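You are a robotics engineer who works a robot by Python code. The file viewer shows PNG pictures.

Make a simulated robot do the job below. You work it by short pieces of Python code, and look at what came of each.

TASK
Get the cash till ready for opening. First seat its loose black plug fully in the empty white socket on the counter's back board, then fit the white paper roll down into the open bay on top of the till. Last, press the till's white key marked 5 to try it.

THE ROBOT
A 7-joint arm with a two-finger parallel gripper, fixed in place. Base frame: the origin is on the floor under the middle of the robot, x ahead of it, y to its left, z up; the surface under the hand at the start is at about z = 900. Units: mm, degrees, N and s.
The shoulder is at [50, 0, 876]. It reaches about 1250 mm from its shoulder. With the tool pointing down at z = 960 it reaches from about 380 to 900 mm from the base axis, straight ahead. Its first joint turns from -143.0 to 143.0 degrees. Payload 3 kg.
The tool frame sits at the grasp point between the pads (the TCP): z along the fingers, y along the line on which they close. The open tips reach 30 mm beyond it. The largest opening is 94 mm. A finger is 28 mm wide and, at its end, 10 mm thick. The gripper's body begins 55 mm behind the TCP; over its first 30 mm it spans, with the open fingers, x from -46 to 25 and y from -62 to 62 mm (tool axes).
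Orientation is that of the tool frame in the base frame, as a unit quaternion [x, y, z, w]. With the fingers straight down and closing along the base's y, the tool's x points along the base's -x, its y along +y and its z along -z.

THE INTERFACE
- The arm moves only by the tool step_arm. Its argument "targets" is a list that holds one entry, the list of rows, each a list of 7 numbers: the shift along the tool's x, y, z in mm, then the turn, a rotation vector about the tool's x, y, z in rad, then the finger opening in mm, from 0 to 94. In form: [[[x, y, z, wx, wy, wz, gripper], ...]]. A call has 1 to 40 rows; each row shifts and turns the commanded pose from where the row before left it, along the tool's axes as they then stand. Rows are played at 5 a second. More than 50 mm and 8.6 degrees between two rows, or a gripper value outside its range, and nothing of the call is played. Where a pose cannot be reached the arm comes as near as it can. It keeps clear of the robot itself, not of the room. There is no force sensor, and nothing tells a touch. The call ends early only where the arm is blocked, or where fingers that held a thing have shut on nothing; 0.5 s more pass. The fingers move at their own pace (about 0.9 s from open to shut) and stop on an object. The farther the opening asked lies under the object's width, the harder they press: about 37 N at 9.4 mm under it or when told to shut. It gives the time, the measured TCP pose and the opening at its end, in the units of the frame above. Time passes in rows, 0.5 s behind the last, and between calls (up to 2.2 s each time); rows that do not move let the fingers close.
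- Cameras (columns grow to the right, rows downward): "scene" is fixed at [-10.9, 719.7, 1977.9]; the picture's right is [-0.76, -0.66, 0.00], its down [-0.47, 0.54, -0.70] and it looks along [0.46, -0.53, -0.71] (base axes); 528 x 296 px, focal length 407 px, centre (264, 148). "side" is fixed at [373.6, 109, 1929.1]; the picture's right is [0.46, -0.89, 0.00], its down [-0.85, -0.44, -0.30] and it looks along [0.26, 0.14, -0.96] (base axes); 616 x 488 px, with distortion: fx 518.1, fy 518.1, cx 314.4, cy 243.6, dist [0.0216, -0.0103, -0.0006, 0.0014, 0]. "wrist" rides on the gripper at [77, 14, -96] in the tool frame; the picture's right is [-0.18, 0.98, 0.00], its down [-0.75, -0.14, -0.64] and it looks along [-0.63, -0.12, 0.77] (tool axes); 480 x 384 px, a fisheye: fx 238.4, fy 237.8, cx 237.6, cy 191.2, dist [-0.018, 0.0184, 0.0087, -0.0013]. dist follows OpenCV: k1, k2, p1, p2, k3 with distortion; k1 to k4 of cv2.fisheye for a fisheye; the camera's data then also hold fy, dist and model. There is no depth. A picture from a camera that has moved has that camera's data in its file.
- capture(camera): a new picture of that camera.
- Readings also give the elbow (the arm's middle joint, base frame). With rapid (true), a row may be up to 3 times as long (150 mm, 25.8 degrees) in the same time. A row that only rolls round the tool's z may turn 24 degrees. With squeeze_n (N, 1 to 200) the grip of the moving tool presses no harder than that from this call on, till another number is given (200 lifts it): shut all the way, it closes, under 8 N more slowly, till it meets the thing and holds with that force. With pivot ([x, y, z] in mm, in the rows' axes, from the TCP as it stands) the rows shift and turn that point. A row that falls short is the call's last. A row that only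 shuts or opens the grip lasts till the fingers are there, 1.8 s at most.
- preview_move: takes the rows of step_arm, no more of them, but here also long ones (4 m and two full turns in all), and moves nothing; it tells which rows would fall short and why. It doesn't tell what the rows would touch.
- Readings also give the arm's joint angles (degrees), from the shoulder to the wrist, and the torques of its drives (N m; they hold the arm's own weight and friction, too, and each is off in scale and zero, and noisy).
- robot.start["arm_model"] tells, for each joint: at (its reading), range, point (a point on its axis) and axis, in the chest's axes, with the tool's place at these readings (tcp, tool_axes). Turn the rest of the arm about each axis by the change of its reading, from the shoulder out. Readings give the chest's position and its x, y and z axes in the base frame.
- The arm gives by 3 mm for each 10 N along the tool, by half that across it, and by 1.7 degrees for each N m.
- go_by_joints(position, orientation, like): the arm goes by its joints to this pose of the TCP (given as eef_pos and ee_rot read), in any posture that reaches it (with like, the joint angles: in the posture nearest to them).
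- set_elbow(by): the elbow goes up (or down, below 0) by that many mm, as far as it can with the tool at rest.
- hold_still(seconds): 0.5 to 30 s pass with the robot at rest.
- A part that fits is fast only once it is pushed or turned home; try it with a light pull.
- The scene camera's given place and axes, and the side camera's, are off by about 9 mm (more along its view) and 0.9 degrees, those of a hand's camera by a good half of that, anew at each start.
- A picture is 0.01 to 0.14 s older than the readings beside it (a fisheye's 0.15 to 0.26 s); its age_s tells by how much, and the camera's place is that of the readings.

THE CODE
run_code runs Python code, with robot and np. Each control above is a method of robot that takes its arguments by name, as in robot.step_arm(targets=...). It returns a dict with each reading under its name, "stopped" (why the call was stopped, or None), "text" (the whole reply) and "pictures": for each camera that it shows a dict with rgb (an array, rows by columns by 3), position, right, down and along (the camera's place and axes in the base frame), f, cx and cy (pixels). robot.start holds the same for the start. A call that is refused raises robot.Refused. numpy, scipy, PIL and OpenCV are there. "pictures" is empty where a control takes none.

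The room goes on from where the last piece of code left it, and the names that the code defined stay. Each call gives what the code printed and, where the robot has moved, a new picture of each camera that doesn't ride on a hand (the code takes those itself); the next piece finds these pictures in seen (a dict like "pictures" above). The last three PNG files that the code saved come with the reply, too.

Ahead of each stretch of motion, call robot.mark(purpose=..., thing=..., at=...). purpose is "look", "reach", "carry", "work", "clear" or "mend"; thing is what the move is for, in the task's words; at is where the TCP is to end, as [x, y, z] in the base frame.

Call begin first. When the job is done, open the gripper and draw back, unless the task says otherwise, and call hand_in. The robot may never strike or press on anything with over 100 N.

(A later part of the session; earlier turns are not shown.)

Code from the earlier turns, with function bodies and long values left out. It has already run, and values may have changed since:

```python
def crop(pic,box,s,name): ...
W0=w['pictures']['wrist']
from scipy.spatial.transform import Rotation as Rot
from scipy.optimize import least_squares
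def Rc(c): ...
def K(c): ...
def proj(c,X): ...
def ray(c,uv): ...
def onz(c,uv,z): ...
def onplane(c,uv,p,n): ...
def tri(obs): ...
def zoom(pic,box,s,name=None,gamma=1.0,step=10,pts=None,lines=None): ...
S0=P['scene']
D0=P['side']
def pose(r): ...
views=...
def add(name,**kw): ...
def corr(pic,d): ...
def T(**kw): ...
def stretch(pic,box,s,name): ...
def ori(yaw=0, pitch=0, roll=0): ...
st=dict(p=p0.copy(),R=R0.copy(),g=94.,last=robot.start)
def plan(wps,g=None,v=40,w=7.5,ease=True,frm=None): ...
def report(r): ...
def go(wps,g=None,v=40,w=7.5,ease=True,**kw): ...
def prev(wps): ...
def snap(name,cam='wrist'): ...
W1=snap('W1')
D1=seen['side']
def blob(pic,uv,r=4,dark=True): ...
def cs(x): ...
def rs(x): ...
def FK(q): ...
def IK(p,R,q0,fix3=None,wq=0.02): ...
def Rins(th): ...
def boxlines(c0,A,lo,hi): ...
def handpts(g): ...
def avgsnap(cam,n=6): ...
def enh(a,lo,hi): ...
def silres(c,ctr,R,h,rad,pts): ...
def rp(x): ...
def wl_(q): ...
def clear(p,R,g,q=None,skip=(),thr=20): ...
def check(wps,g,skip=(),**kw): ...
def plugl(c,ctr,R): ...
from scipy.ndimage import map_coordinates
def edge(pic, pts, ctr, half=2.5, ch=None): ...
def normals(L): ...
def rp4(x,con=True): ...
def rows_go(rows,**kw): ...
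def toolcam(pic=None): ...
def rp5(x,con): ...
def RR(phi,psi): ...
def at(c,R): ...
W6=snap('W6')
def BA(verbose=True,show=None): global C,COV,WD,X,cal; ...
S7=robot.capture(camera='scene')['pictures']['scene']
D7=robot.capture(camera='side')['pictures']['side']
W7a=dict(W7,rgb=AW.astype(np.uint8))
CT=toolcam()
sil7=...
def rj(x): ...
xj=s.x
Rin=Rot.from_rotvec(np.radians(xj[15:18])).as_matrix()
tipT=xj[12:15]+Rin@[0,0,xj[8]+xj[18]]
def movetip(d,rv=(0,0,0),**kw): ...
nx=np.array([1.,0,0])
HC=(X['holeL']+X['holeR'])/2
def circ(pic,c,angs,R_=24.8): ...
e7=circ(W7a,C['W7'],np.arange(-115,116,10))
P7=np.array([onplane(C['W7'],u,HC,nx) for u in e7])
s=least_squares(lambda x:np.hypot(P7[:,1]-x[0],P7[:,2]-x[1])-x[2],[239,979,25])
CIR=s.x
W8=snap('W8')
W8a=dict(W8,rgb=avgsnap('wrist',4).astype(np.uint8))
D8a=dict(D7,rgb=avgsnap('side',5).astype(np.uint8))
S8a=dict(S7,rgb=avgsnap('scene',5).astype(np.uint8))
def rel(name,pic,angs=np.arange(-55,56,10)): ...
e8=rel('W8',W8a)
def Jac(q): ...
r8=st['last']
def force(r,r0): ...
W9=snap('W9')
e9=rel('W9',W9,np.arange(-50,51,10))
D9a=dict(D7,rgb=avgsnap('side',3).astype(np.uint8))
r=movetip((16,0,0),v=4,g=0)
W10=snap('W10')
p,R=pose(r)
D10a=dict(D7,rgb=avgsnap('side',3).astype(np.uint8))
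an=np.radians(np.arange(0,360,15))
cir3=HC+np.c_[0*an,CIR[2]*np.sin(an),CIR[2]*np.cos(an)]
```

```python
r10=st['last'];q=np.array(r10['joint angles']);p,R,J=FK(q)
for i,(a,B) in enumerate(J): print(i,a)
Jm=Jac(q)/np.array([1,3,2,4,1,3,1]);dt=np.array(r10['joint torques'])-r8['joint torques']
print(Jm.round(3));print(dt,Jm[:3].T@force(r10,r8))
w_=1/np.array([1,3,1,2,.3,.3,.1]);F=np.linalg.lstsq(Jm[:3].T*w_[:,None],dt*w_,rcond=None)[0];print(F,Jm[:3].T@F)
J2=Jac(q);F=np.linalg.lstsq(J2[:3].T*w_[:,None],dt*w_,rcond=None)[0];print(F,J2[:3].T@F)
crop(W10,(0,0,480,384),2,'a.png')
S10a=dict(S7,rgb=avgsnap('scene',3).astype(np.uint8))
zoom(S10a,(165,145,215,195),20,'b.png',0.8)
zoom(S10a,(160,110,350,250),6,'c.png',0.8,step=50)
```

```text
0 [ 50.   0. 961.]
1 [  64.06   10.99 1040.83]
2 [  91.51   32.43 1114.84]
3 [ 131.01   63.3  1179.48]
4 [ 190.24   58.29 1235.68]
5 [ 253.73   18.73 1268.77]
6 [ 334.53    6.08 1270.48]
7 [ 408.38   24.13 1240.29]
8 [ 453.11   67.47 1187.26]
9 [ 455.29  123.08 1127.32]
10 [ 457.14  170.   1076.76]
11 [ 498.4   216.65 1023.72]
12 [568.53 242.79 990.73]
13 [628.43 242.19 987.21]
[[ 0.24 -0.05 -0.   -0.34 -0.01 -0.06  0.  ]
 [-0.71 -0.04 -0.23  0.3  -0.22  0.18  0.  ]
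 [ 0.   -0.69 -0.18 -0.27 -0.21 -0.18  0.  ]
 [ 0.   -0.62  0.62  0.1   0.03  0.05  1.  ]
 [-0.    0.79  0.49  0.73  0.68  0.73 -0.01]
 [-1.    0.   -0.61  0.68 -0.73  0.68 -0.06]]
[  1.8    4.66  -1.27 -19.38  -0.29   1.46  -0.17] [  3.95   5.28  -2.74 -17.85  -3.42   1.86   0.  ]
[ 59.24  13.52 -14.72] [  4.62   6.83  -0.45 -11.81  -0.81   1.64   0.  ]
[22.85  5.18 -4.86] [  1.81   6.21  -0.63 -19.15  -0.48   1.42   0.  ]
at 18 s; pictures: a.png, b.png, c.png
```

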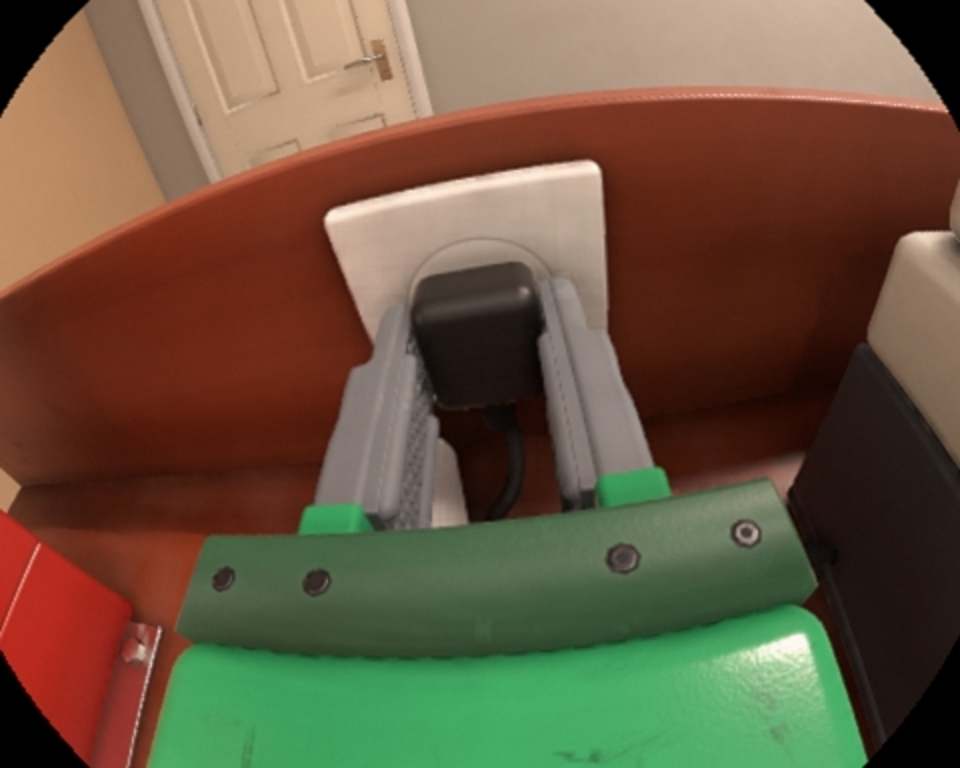

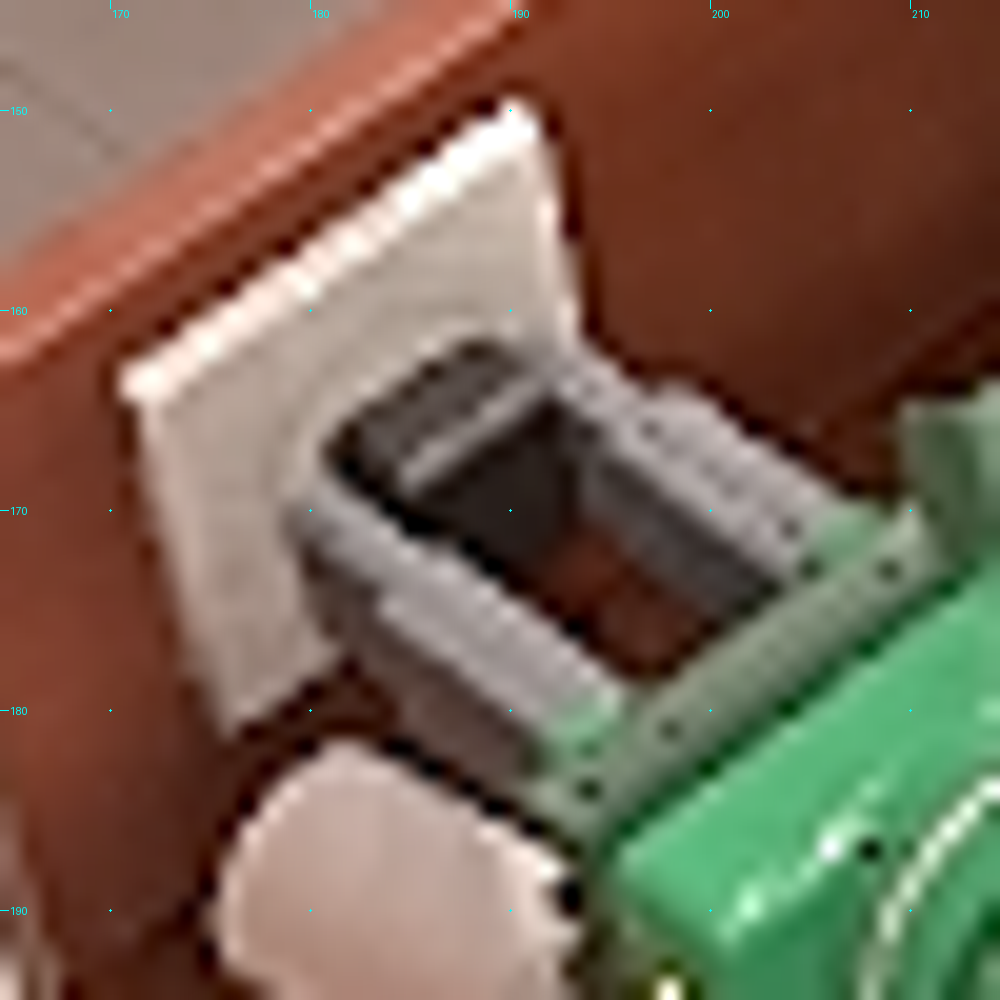

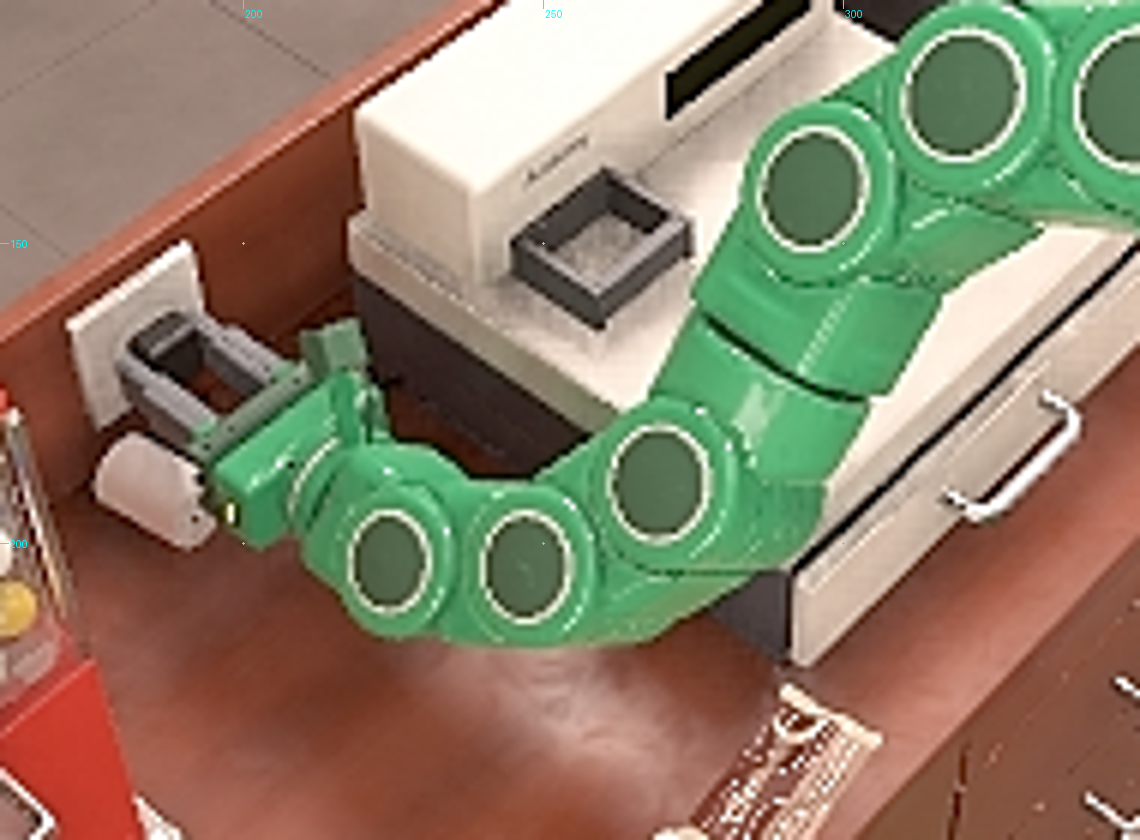

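```python
def force(r,r0):
    J=Jac(r['joint angles'])[:3];dt=np.array(r['joint torques'])-r0['joint torques'];w_=1/np.array([.5,3,1,1.5,.3,.3,.1]);return np.linalg.lstsq(J.T*w_[:,None],dt*w_,rcond=None)[0]
def seatview(name):
    W=snap(name);p,R=pose(st['last']);print(p+R@tipT-HC)
    Da=dict(D7,rgb=avgsnap('side',3).astype(np.uint8))
    zoom(W,(150,75,320,225),6,'a.png',.8,pts=np.r_[proj(C[name],cir3),sil7])
    zoom(Da,(328,148,373,193),22,'c.png',0.8,lines=plugl(C['D0'],HC-[xj[8],0,0],Rins(0)));return W,Da
r=movetip((6,-.7,.6),v=2,g=0);print('F',force(r,r8))
W11,D11=seatview('W11')
```

```text
t 19.5 stop None pos [769.5 239.6 981.1] err [-9.55 -0.49  0.72] rot err [-0.11 -0.62 -0.16] open 34.9
 q [-38.4, 12.7, 29.7, 31.4, -3.2, -28.5, 137.1] tq [3.01, -25.71, -7.91, -30.06, -2.31, -0.76, -0.07]
F [28.65  5.28 -2.34]
[19.47  0.17  1.37]
at 20 s; pictures: scene, side, a.png, c.png
```

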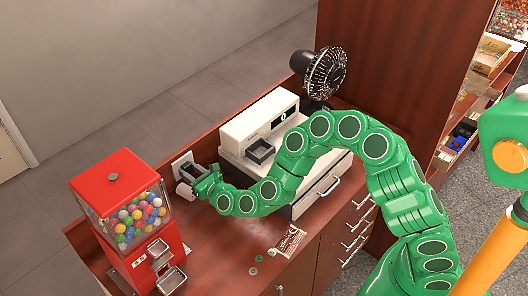

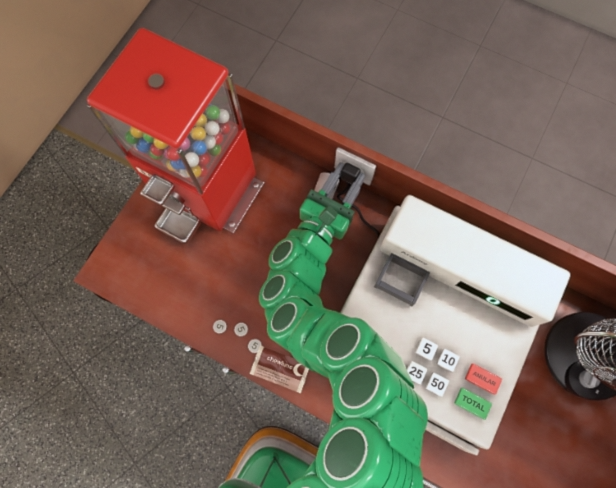

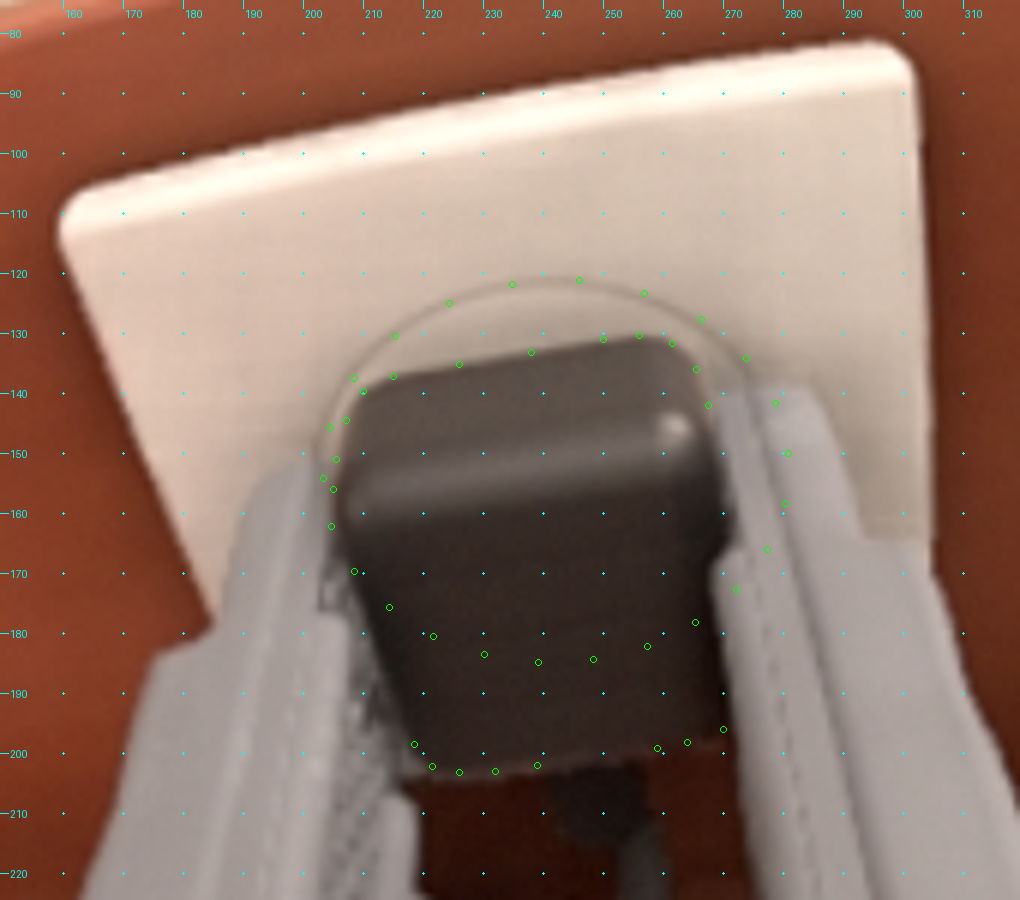

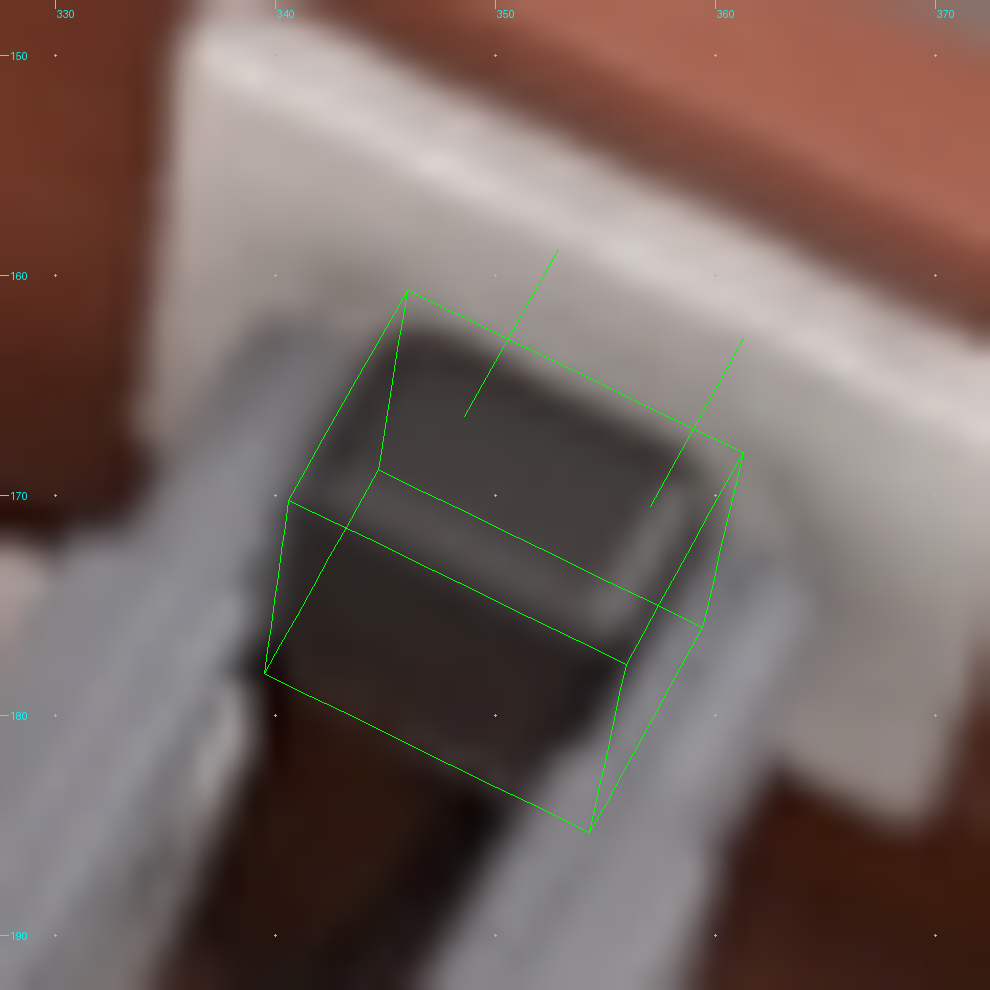

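```python
r=movetip((3,0,0),v=2,g=0);print('F',force(r,r8))
W12,D12=seatview('W12')
def shift(a,b,box):
    A=a['rgb'].astype(float).mean(2);B=b['rgb'].astype(float).mean(2);yy,xx=np.mgrid[box[1]:box[3],box[0]:box[2]]
    s=least_squares(lambda x:(map_coordinates(B,[yy+x[1],xx+x[0]],order=3)*x[2]+x[3]-A[yy,xx]).ravel(),[.01,.01,1,0]);return s.x[:2]
print('plug px',shift(D11,D12,(341,161,361,178)),shift(D10a,D11,(341,163,359,179)),'plate px',shift(W11,W12,(150,75,320,125)))
```

```text
t 20.1 stop None pos [770.4 240.5 979.6] err [-11.65   0.41  -0.78] rot err [-0.1  -0.46 -0.  ] open 35.1
 q [-38.3, 12.7, 29.7, 31.4, -3.4, -28.4, 137.2] tq [2.88, -26.7, -8.92, -35.48, -2.56, -1.56, -0.05]
F [32.52  6.28 -1.45]
[20.37  1.22 -0.29]
plug px [ 0.13 -0.11] [ 1.22 -2.03] plate px [0.36 0.49]
at 20 s; pictures: scene, side, a.png, c.png
```

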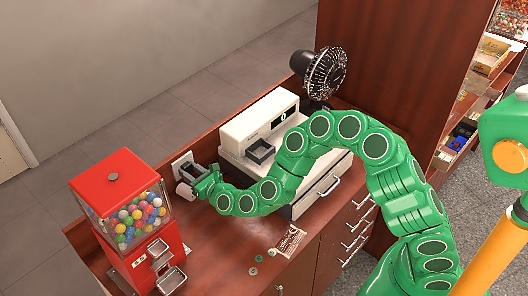

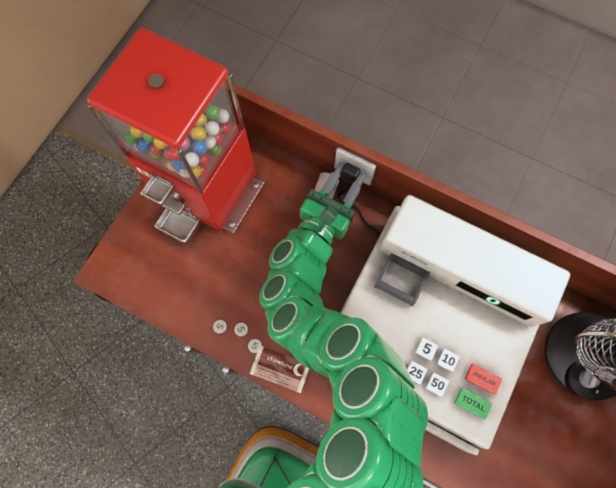

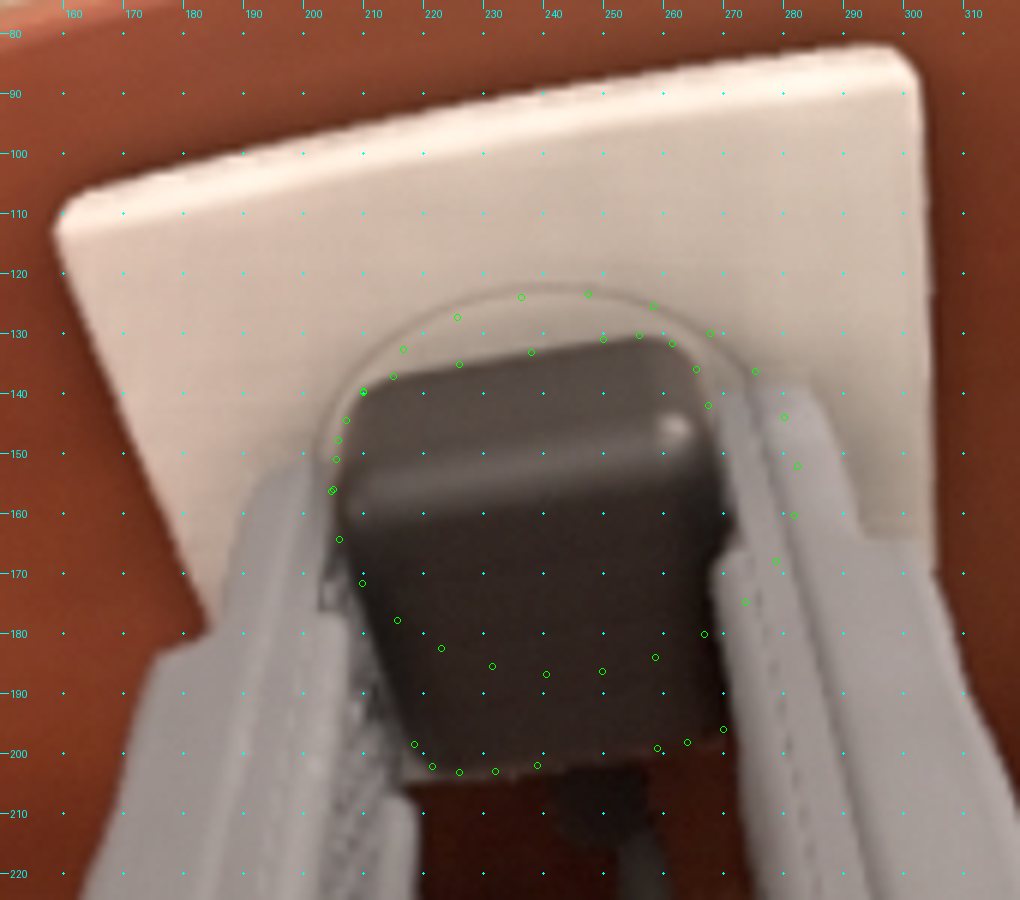

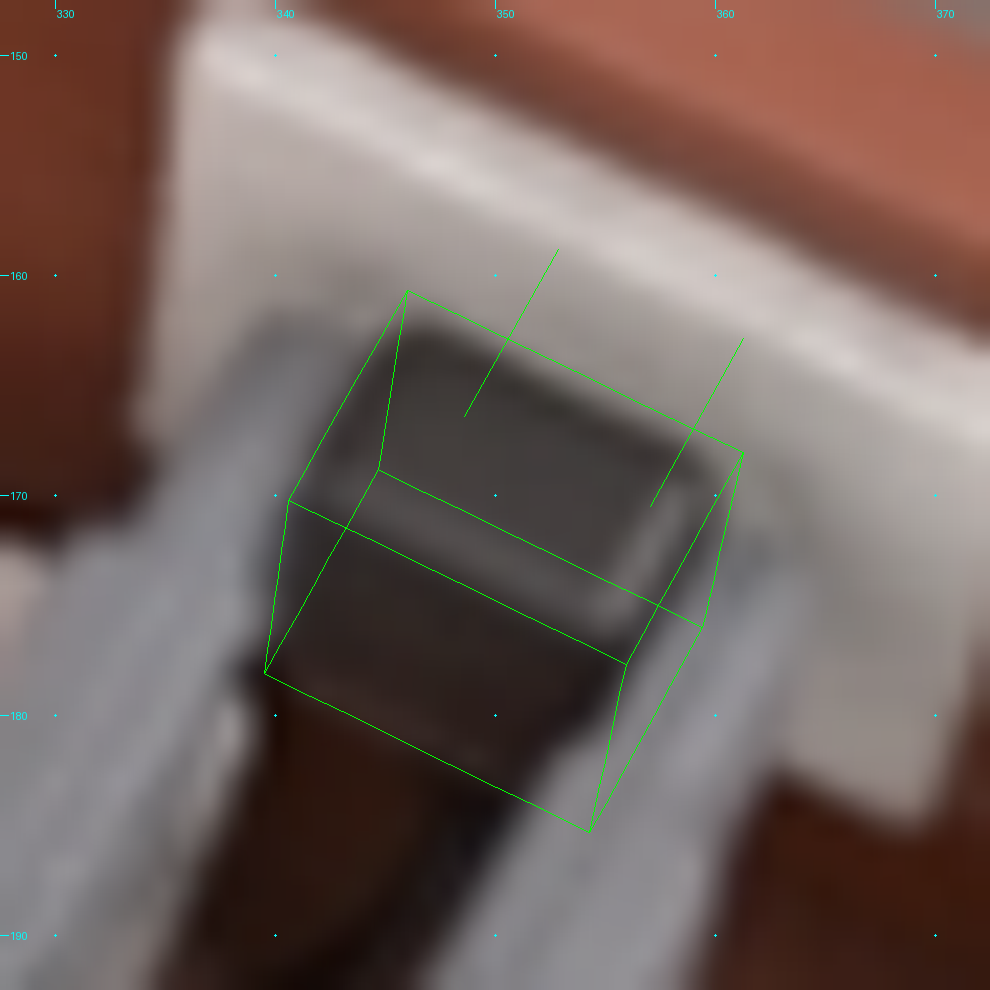

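```python
robot.mark(purpose='work',thing='black plug',at=(st['p']+[-14.7,0,0]).tolist())
r=movetip((-14.7,0,0),v=5,g=0);print('F',force(r,r8))
W13,D13=seatview('W13')
print('plug px',shift(D11,D13,(341,161,361,178)),'plate px',shift(W11,W13,(150,75,320,125)))
```

```text
t 21.1 stop None pos [770.5 240.2 979.7] err [ 3.15  0.11 -0.68] rot err [-0.17 -0.46  0.41] open 34.8
 q [-38.0, 12.7, 29.7, 31.4, -3.7, -28.2, 136.9] tq [-0.32, -20.98, -3.65, 7.06, -0.65, -0.76, -0.08]
F [-10.38  -3.73   0.92]
[20.47  1.32 -0.19]
plug px [ 0.25 -0.08] plate px [0.48 0.49]
at 21 s; pictures: scene, side, a.png, c.png
```

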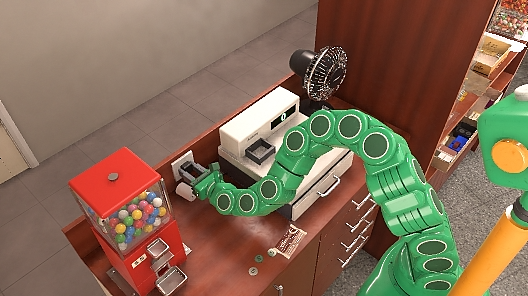

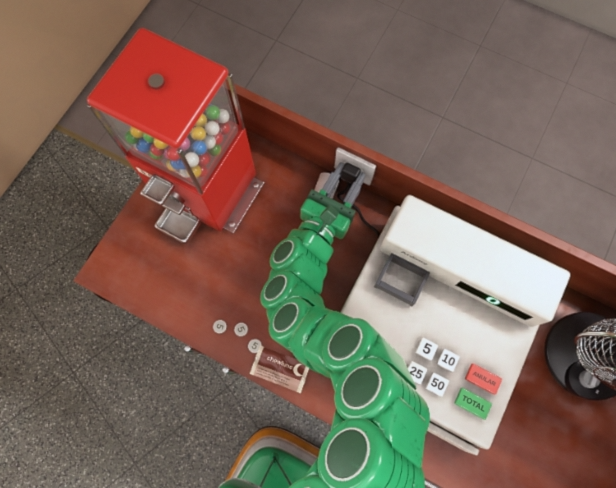

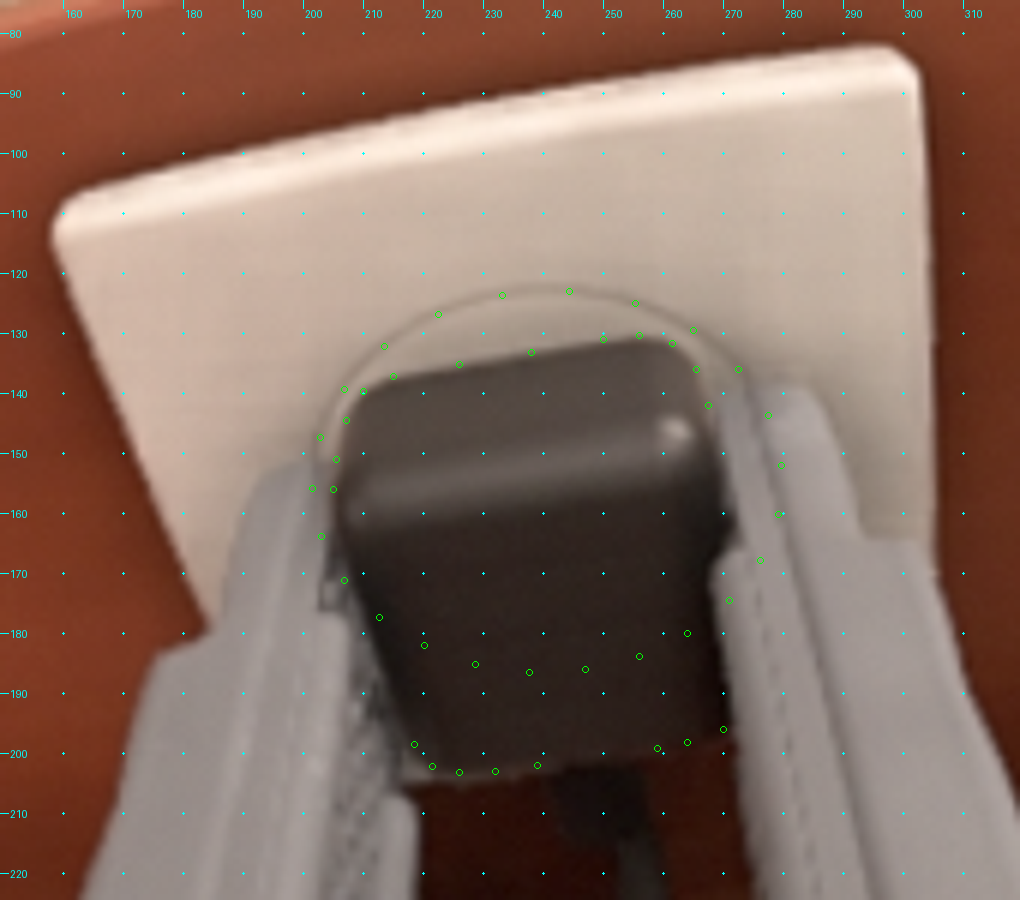

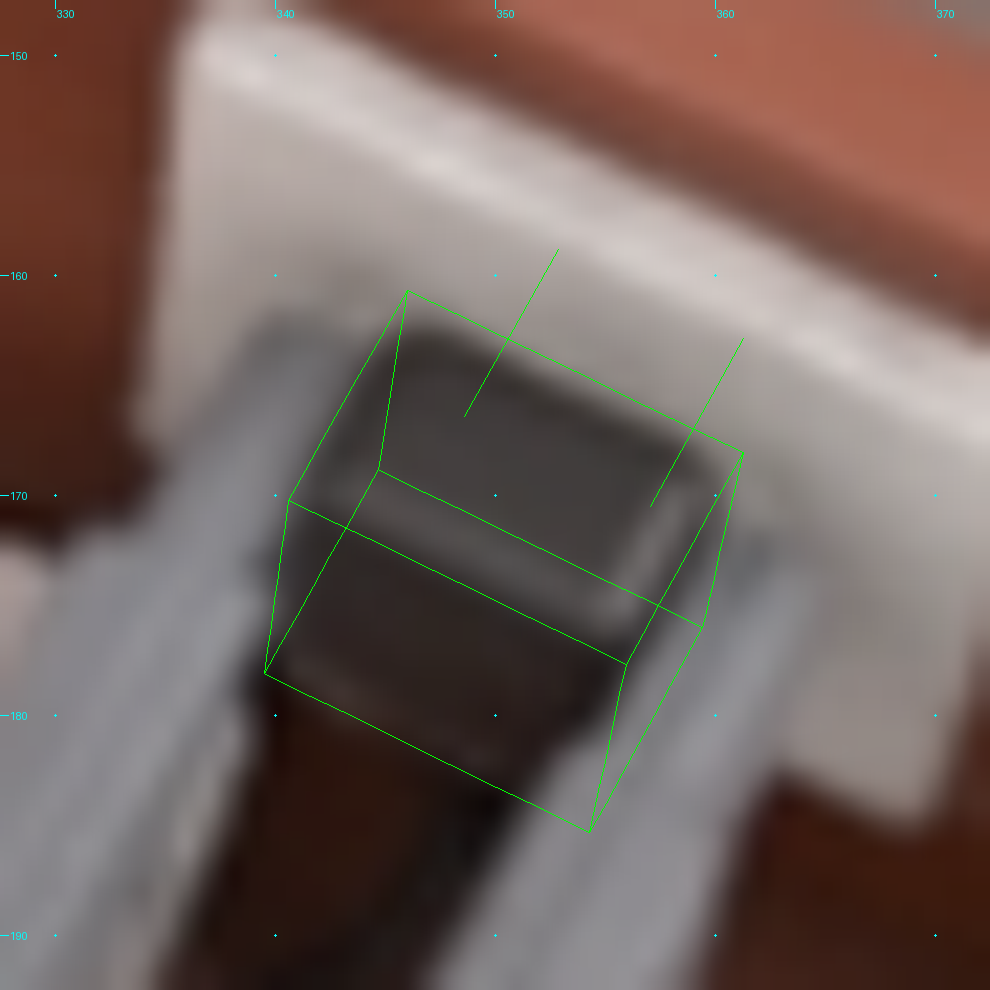

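```python
S13=seen['scene'];D13f=seen['side']
zoom(W6,(128,45,238,150),9,'a.png',1)
zoom(S0,(55,135,200,296),6,'b.png',1,step=20)
zoom(D0,(75,15,285,250),4,'c.png',1,step=20)
print('roll shift in scene',shift(S0,S13,(173,180,186,198)))
```

```text
roll shift in scene [-0.09  0.09]
at 21 s; pictures: a.png, b.png, c.png
```

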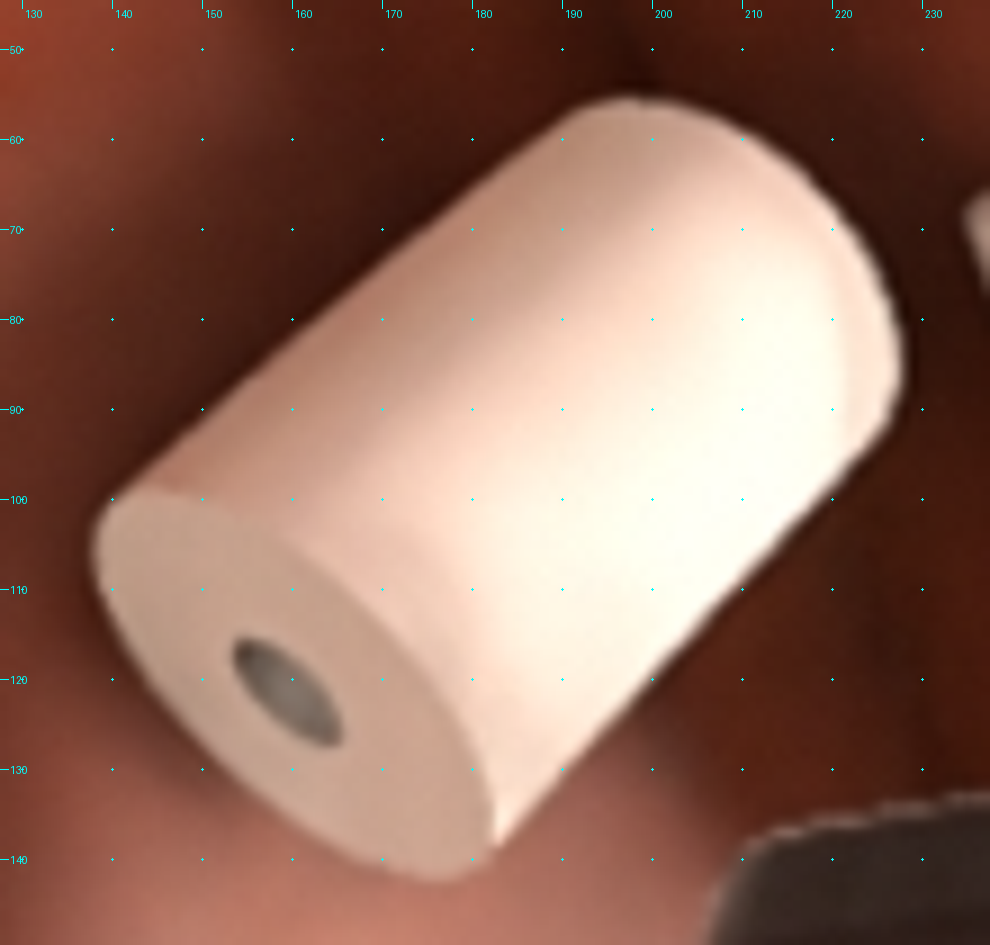

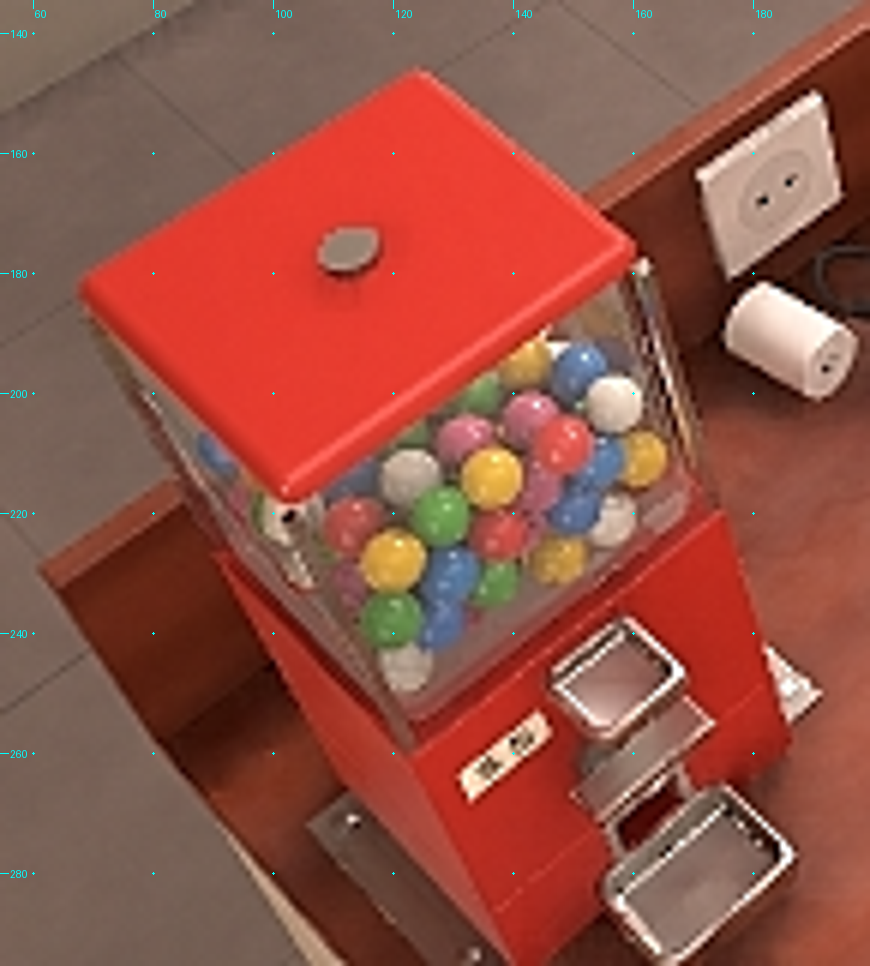

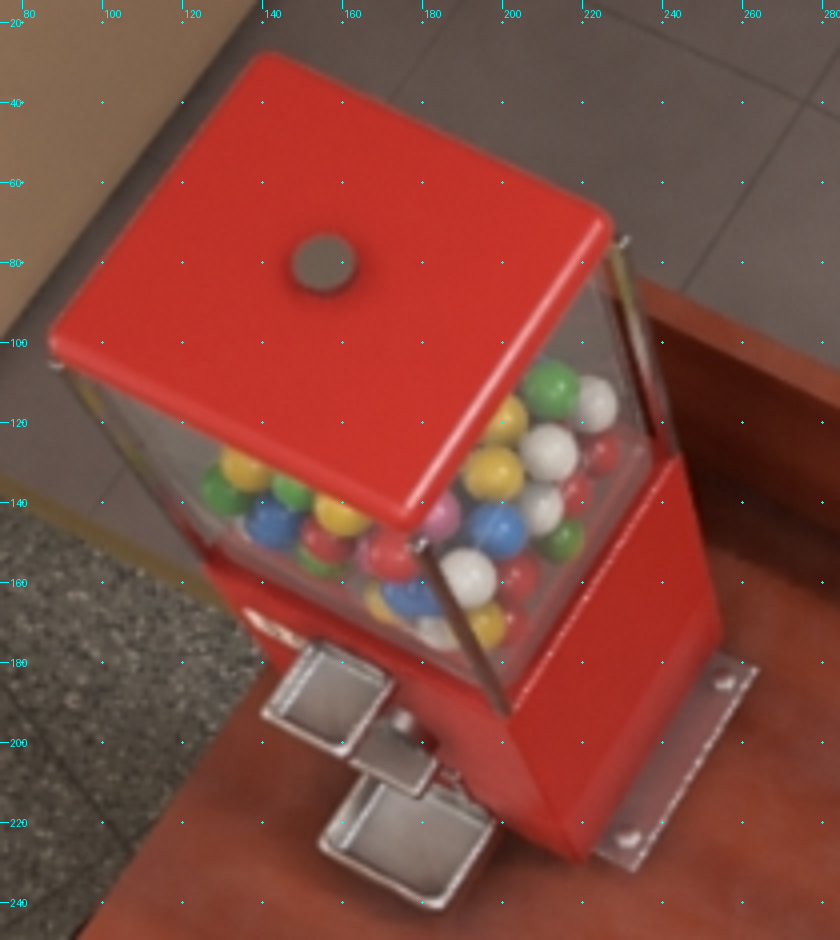

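```python
from scipy.spatial import ConvexHull
print('gum',T(S0=(160.5,176.5),D0=(176.5,147)),T(S0=(124,146),D0=(228,69)),T(S0=(175.5,220),D0=(202,193)),onz(C['D0'],(255,175),899),onz(C['D0'],(264,182),901),onz(C['D0'],(219,230),899))
rs6=[(137.8,106),(140,100.3),(150,90.5),(170,73.6),(189,58),(197,55.2),(205,57),(213,61.5),(221,69),(226,77),(227.9,85),(226,92),(215,103.6),(200,119.6),(185,136.5),(177,142.5),(168,140.3),(158,134.3),(148,125.3),(141,115.3)]
rs2=[(254.8,148),(257.5,140),(265,133.7),(277,130.7),(288,133),(256.3,160),(264,190),(270,194.3),(280,196.4),(289,193.8),(294.5,188.5)]
rs1=[(276.6,134),(279,128),(286,123.8),(294,122.7),(301,124.7),(305.4,130),(308,146),(310.2,160),(306,166.7),(297,169.6),(288,167.8),(284.3,163.5)]
rsD=[(310.3,198),(314.5,186),(319.5,173),(325,171.4),(332,173.2),(338,178),(338.5,181),(329.5,204.6),(325,206.3),(317,204.3)]
RS={'W6':edge(W6,rs6,normals(rs6),1.5),'W2':rs2,'W1':rs1,'D0':rsD}
aa=np.linspace(0,2*np.pi,90)
def cylpts(c,ax,L,r):
    u=np.cross(ax,[0.1,0.01,1]);u/=np.linalg.norm(u);v=np.cross(ax,u)
    return [c+s_*L/2*ax+r*(np.outer(np.cos(aa),u)+np.outer(np.sin(aa),v)) for s_ in(-1,1)]
def cylres(cam,c,ax,L,r,pts):
    z=c-cam['position'];z/=np.linalg.norm(z);x=np.cross(cam['down'],z);x/=np.linalg.norm(x);M=np.array([x,np.cross(z,x),z])
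    Y=(np.concatenate(cylpts(c,ax,L,r))-cam['position'])@M.T;E=ConvexHull(Y[:,:2]/Y[:,2:]).equations
    d=np.array([ray(cam,p) for p in pts])@M.T;d=d/d[:,2:]
    return (d@E.T).max(1)*cam['f']
def axv(a): return np.array([np.cos(np.radians(a)),np.sin(np.radians(a)),0])
s=least_squares(lambda x:np.concatenate([cylres(C[v],x[:3],axv(x[3]),x[4],x[5],L)/.4 for v,L in RS.items()]),[762,277,920,6,57,22],diff_step=1e-5);ro=s.x
print(s.cost,ro,np.sqrt(np.diag(np.linalg.inv(s.jac.T@s.jac))),ro[:3]-axv(ro[3])*ro[4]/2,ro[:3]+axv(ro[3])*ro[4]/2)
def linefit(obsl,x0,axis):
    # a line parallel to the given axis; returns the other two coordinates
    e=np.eye(3)[axis];o=[i for i in range(3) if i!=axis]
    def f(x):
        P_=np.zeros(3);P_[o]=x;out=[]
        for v,uv in obsl:
            n=np.cross(ray(C[v],uv),e);out.append((P_-C[v]['position'])@n/np.linalg.norm(n))
        return out
    s=least_squares(f,x0);return s.x,s.fun
print('board top front',linefit([('S0',(165,163)),('S0',(191,145)),('D0',(333,140)),('D0',(395,170)),('W7',(240,44.5)),('W7',(330,40.5)),('W6',(366.5,130)),('W1',(250,239.5))],[816,1031],1))
print('board foot',linefit([('S0',(200,171)),('S0',(216,159)),('D0',(395,202)),('W2',(145,185.5)),('W7',(340,177.5)),('W6',(192,44))],[816,899],1))
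for v,uv in [('S0',(200,171)),('S0',(216,159)),('D0',(395,202)),('W2',(145,185.5)),('W7',(340,177.5)),('W6',(192,44))]: print(onz(C[v],uv,ro[2]-ro[5]))
zoom(W1,(35,115,140,205),10,'a.png',.7)
zoom(D1,(368,246,436,312),15,'b.png',.7)
zoom(W0,(260,92,330,157),15,'c.png',.7)
```

```text
gum (array([ 585. ,  433.2, 1268.4]), [[0.2, 0.1], [-0.0, -0.3]]) (array([ 727.4,  432.9, 1272.1]), [[0.3, 0.2], [-0.0, -0.5]]) (array([ 585.1,  430.8, 1095.3]), [[-0.8, -0.3], [0.1, 1.3]]) [728.27 429.72 899.  ] [722.51 403.94 901.  ] [584.07 433.7  899.  ]
24.239123473779205 [762.22 277.61 919.85   8.36  57.73  21.22] [0.24 0.09 0.28 0.24 0.3  0.09] [733.67 273.41 919.85] [790.78 281.8  919.85]
board top front (array([ 813.26, 1037.8 ]), array([ 0.08,  0.49, -0.4 ,  0.11, -2.47,  1.23,  1.7 , -0.77]))
board foot (array([814.88, 895.56]), array([ 0.73,  0.84, -1.31, -1.39,  0.21,  0.83]))
[811.63 177.33 898.63]
[811.49 100.61 898.63]
[814.99 135.66 898.63]
[813.   110.62 898.63]
[811.61 146.83 898.63]
[811.02 312.2  898.63]
at 21 s; pictures: a.png, b.png, c.png
```

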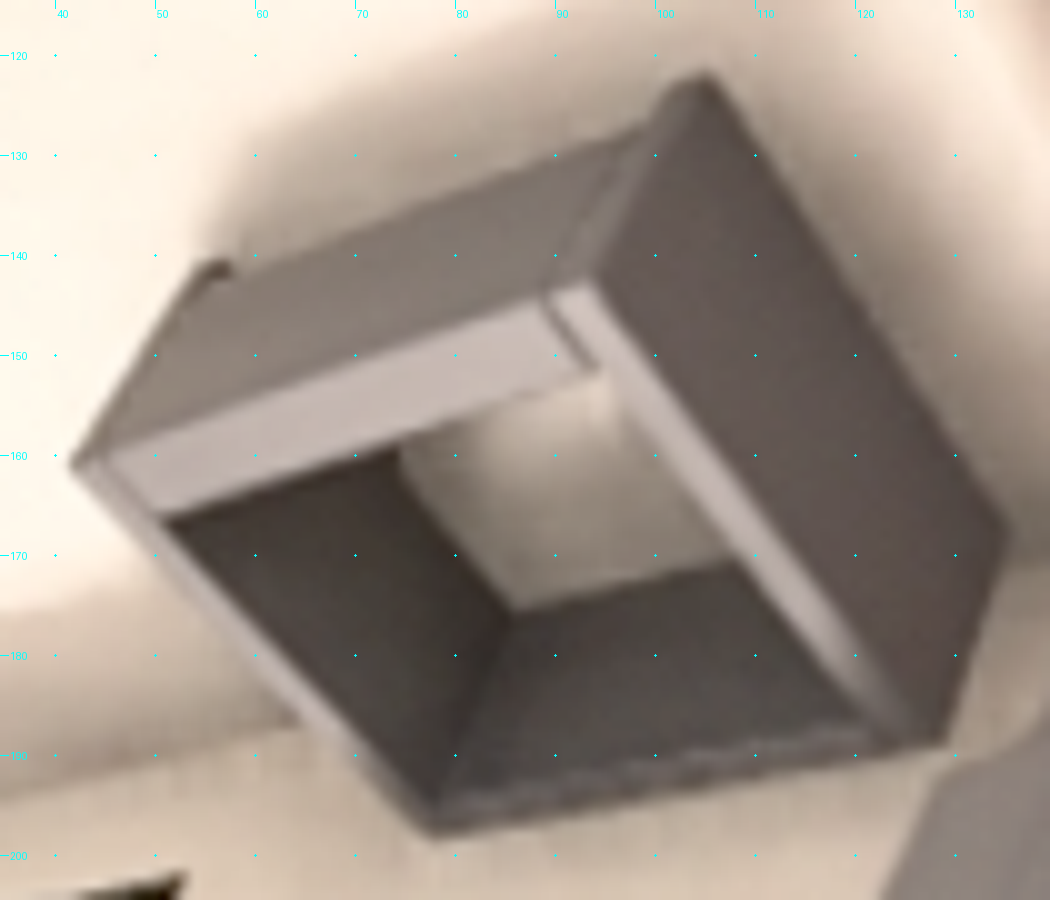

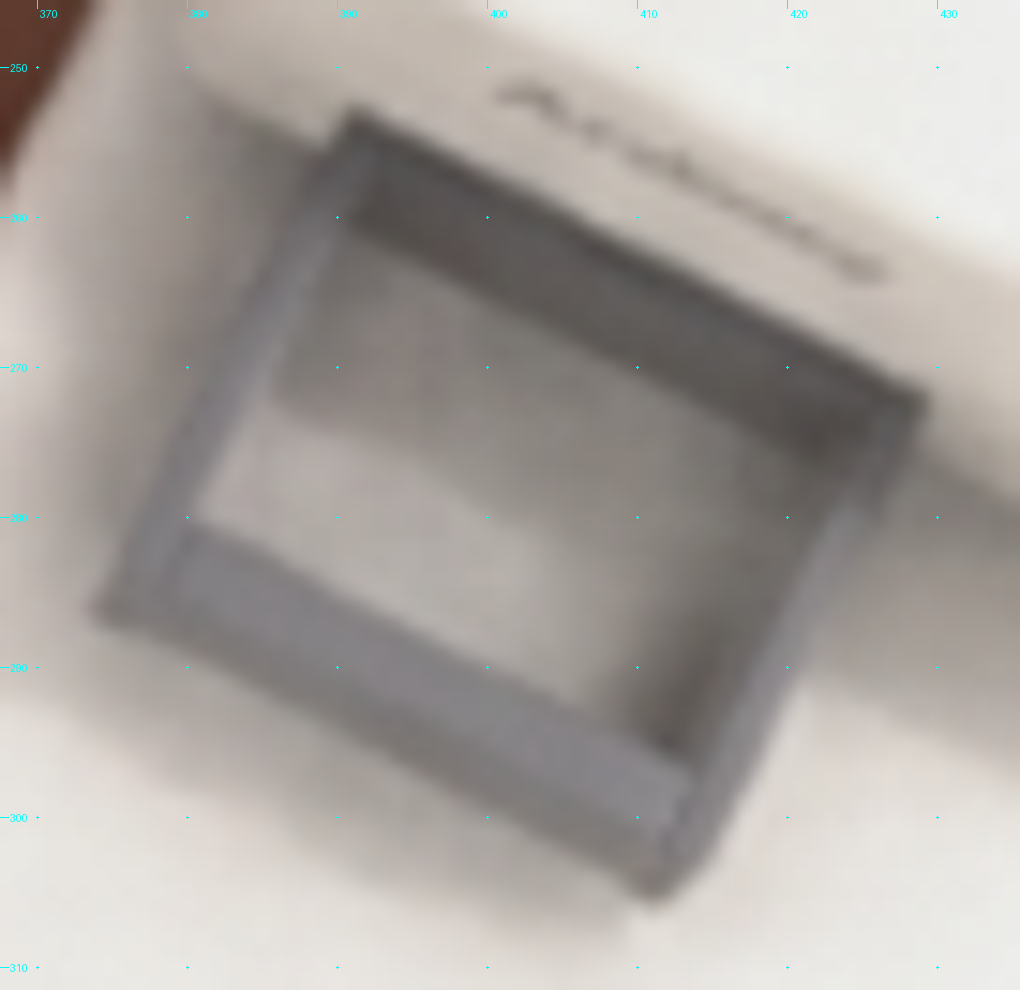

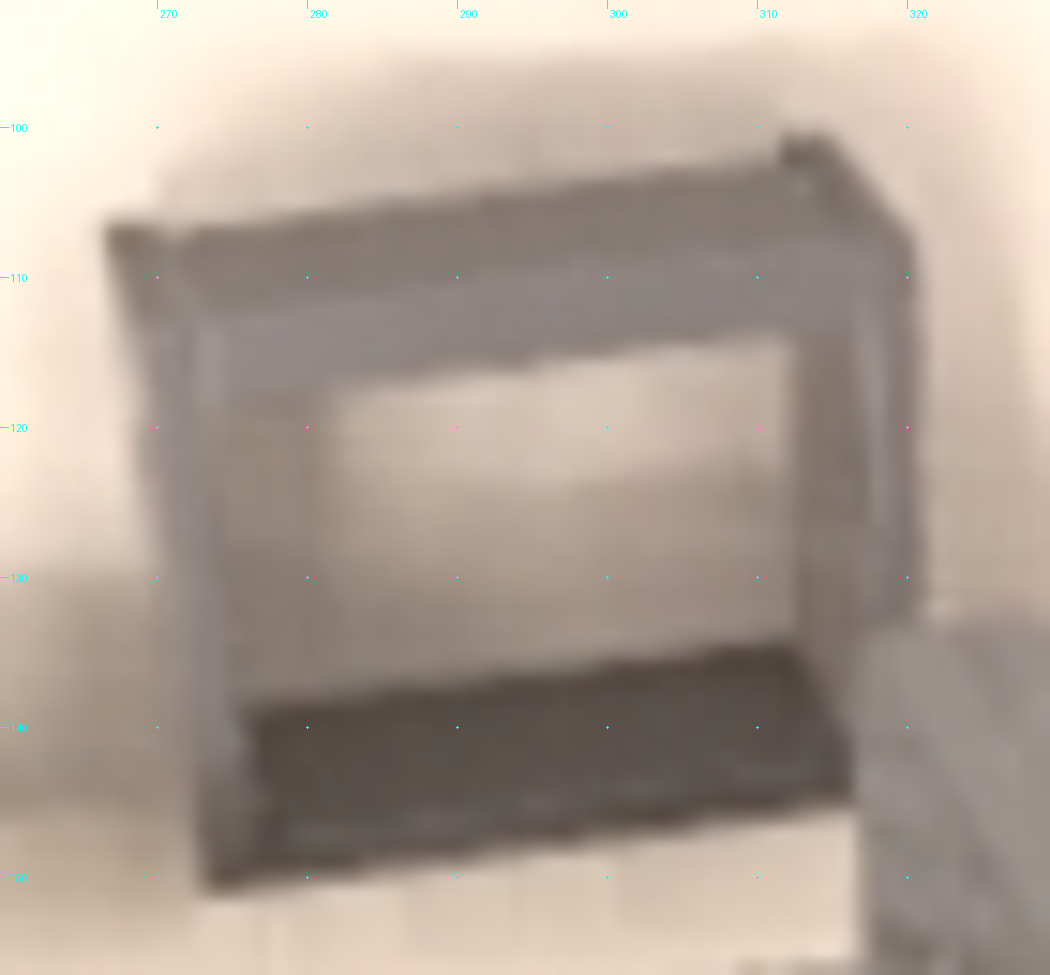

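```python
print('near in R',T(W1=(50.7,166.5),D0=(413.8,297),W0=(274.5,118.3)))
print('near in L',T(W1=(94.3,151.5),D0=(380.3,280),W0=(316.5,113.2)))
print('near out L',T(W1=(93.3,142),D0=(376,283.5),W0=(320.6,107)))
print('near out R',T(W1=(41.3,161),D0=(414.7,303)))
print('far bottom R',T(W1=(86,175.5),D0=(423.5,278),W0=(273.5,139.2)))
for uv in [(78.7,193.7),(122,186.7),(77,198.7),(129.2,189),(50.7,166.5),(94.3,151.5)]: print(onz(C['W1'],uv,1047.3))
for v,uv in [('W0',(312.5,134.5)),('D0',(391,260.7)),('W1',(86,175.5)),('W1',(108,170.7))]: print(onz(C[v],uv,1018))
print({k:X[k] for k in X if k.startswith('bay')})
# finger outline from the wrist picture at 35 mm
for uv in [(268.5,140.5),(283.5,140),(288,146),(293,164.3),(303,165),(325,233),(334,235),(271.5,166),(268,168),(385,238),(408,292),(103,268),(88,315)]:
    print(uv,[onplane(CT,uv,[x,0,0],nx).round(1) for x in ((13.5,) if 200<uv[0]<380 else (24,))])
```

```text
near in R (array([ 606.8,   28.8, 1048.4]), [[-0.4, -0.3], [-0.5, -0.3], [-0.5, 0.3]])
near in L (array([ 607. ,   91.4, 1047.4]), [[0.0, -0.2], [0.3, -0.0], [0.3, -0.1]])
near out L (array([ 597.7,   96.7, 1047.5]), [[-0.3, 0.3], [-0.4, -0.3], [-0.5, -0.1]])
near out R (array([ 597.9,   22. , 1047.6]), [[0.1, 0.1], [-0.0, 0.1]])
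far bottom R (array([ 655.8,   25.6, 1018.3]), [[-0.6, -0.1], [-0.5, -0.9], [-0.6, -0.3]])
[ 654.13   30.1  1047.3 ]
[ 656.52   91.02 1047.3 ]
[ 661.49   20.36 1047.3 ]
[ 661.62   96.75 1047.3 ]
[ 608.     27.47 1047.3 ]
[ 607.24   91.16 1047.3 ]
[ 657.65   91.69 1018.  ]
[ 656.27   89.81 1018.  ]
[ 656.5    25.92 1018.  ]
[ 657.48   60.66 1018.  ]
{'bayFR': array([ 660.49,   21.84, 1048.08]), 'bayFL': array([ 660.6 ,   97.23, 1048.07]), 'bayNLb': array([ 598.31,   97.04, 1018.28]), 'bayNRb': array([ 597.95,   22.54, 1018.18])}
(268.5, 140.5) [array([13.5, 19. , 29.9])]
(283.5, 140) [array([13.5, 27.5, 28. ])]
(288, 146) [array([13.5, 28.8, 20.7])]
(293, 164.3) [array([13.5, 28.2,  3. ])]
(303, 165) [array([13.5, 32.9,  1.3])]
(325, 233) [array([ 13.5,  32.4, -40.7])]
(334, 235) [array([ 13.5,  35.4, -42.2])]
(271.5, 166) [array([13.5, 17.7,  4.1])]
(268, 168) [array([13.5, 15.9,  2.9])]
(385, 238) [array([ 24. ,  47.4, -54.6])]
(408, 292) [array([ 24. ,  47.4, -72.9])]
(103, 268) [array([ 24. , -45.1, -54.8])]
(88, 315) [array([ 24. , -44.6, -73.2])]
at 21 s; pictures: none, as the robot has not moved
```

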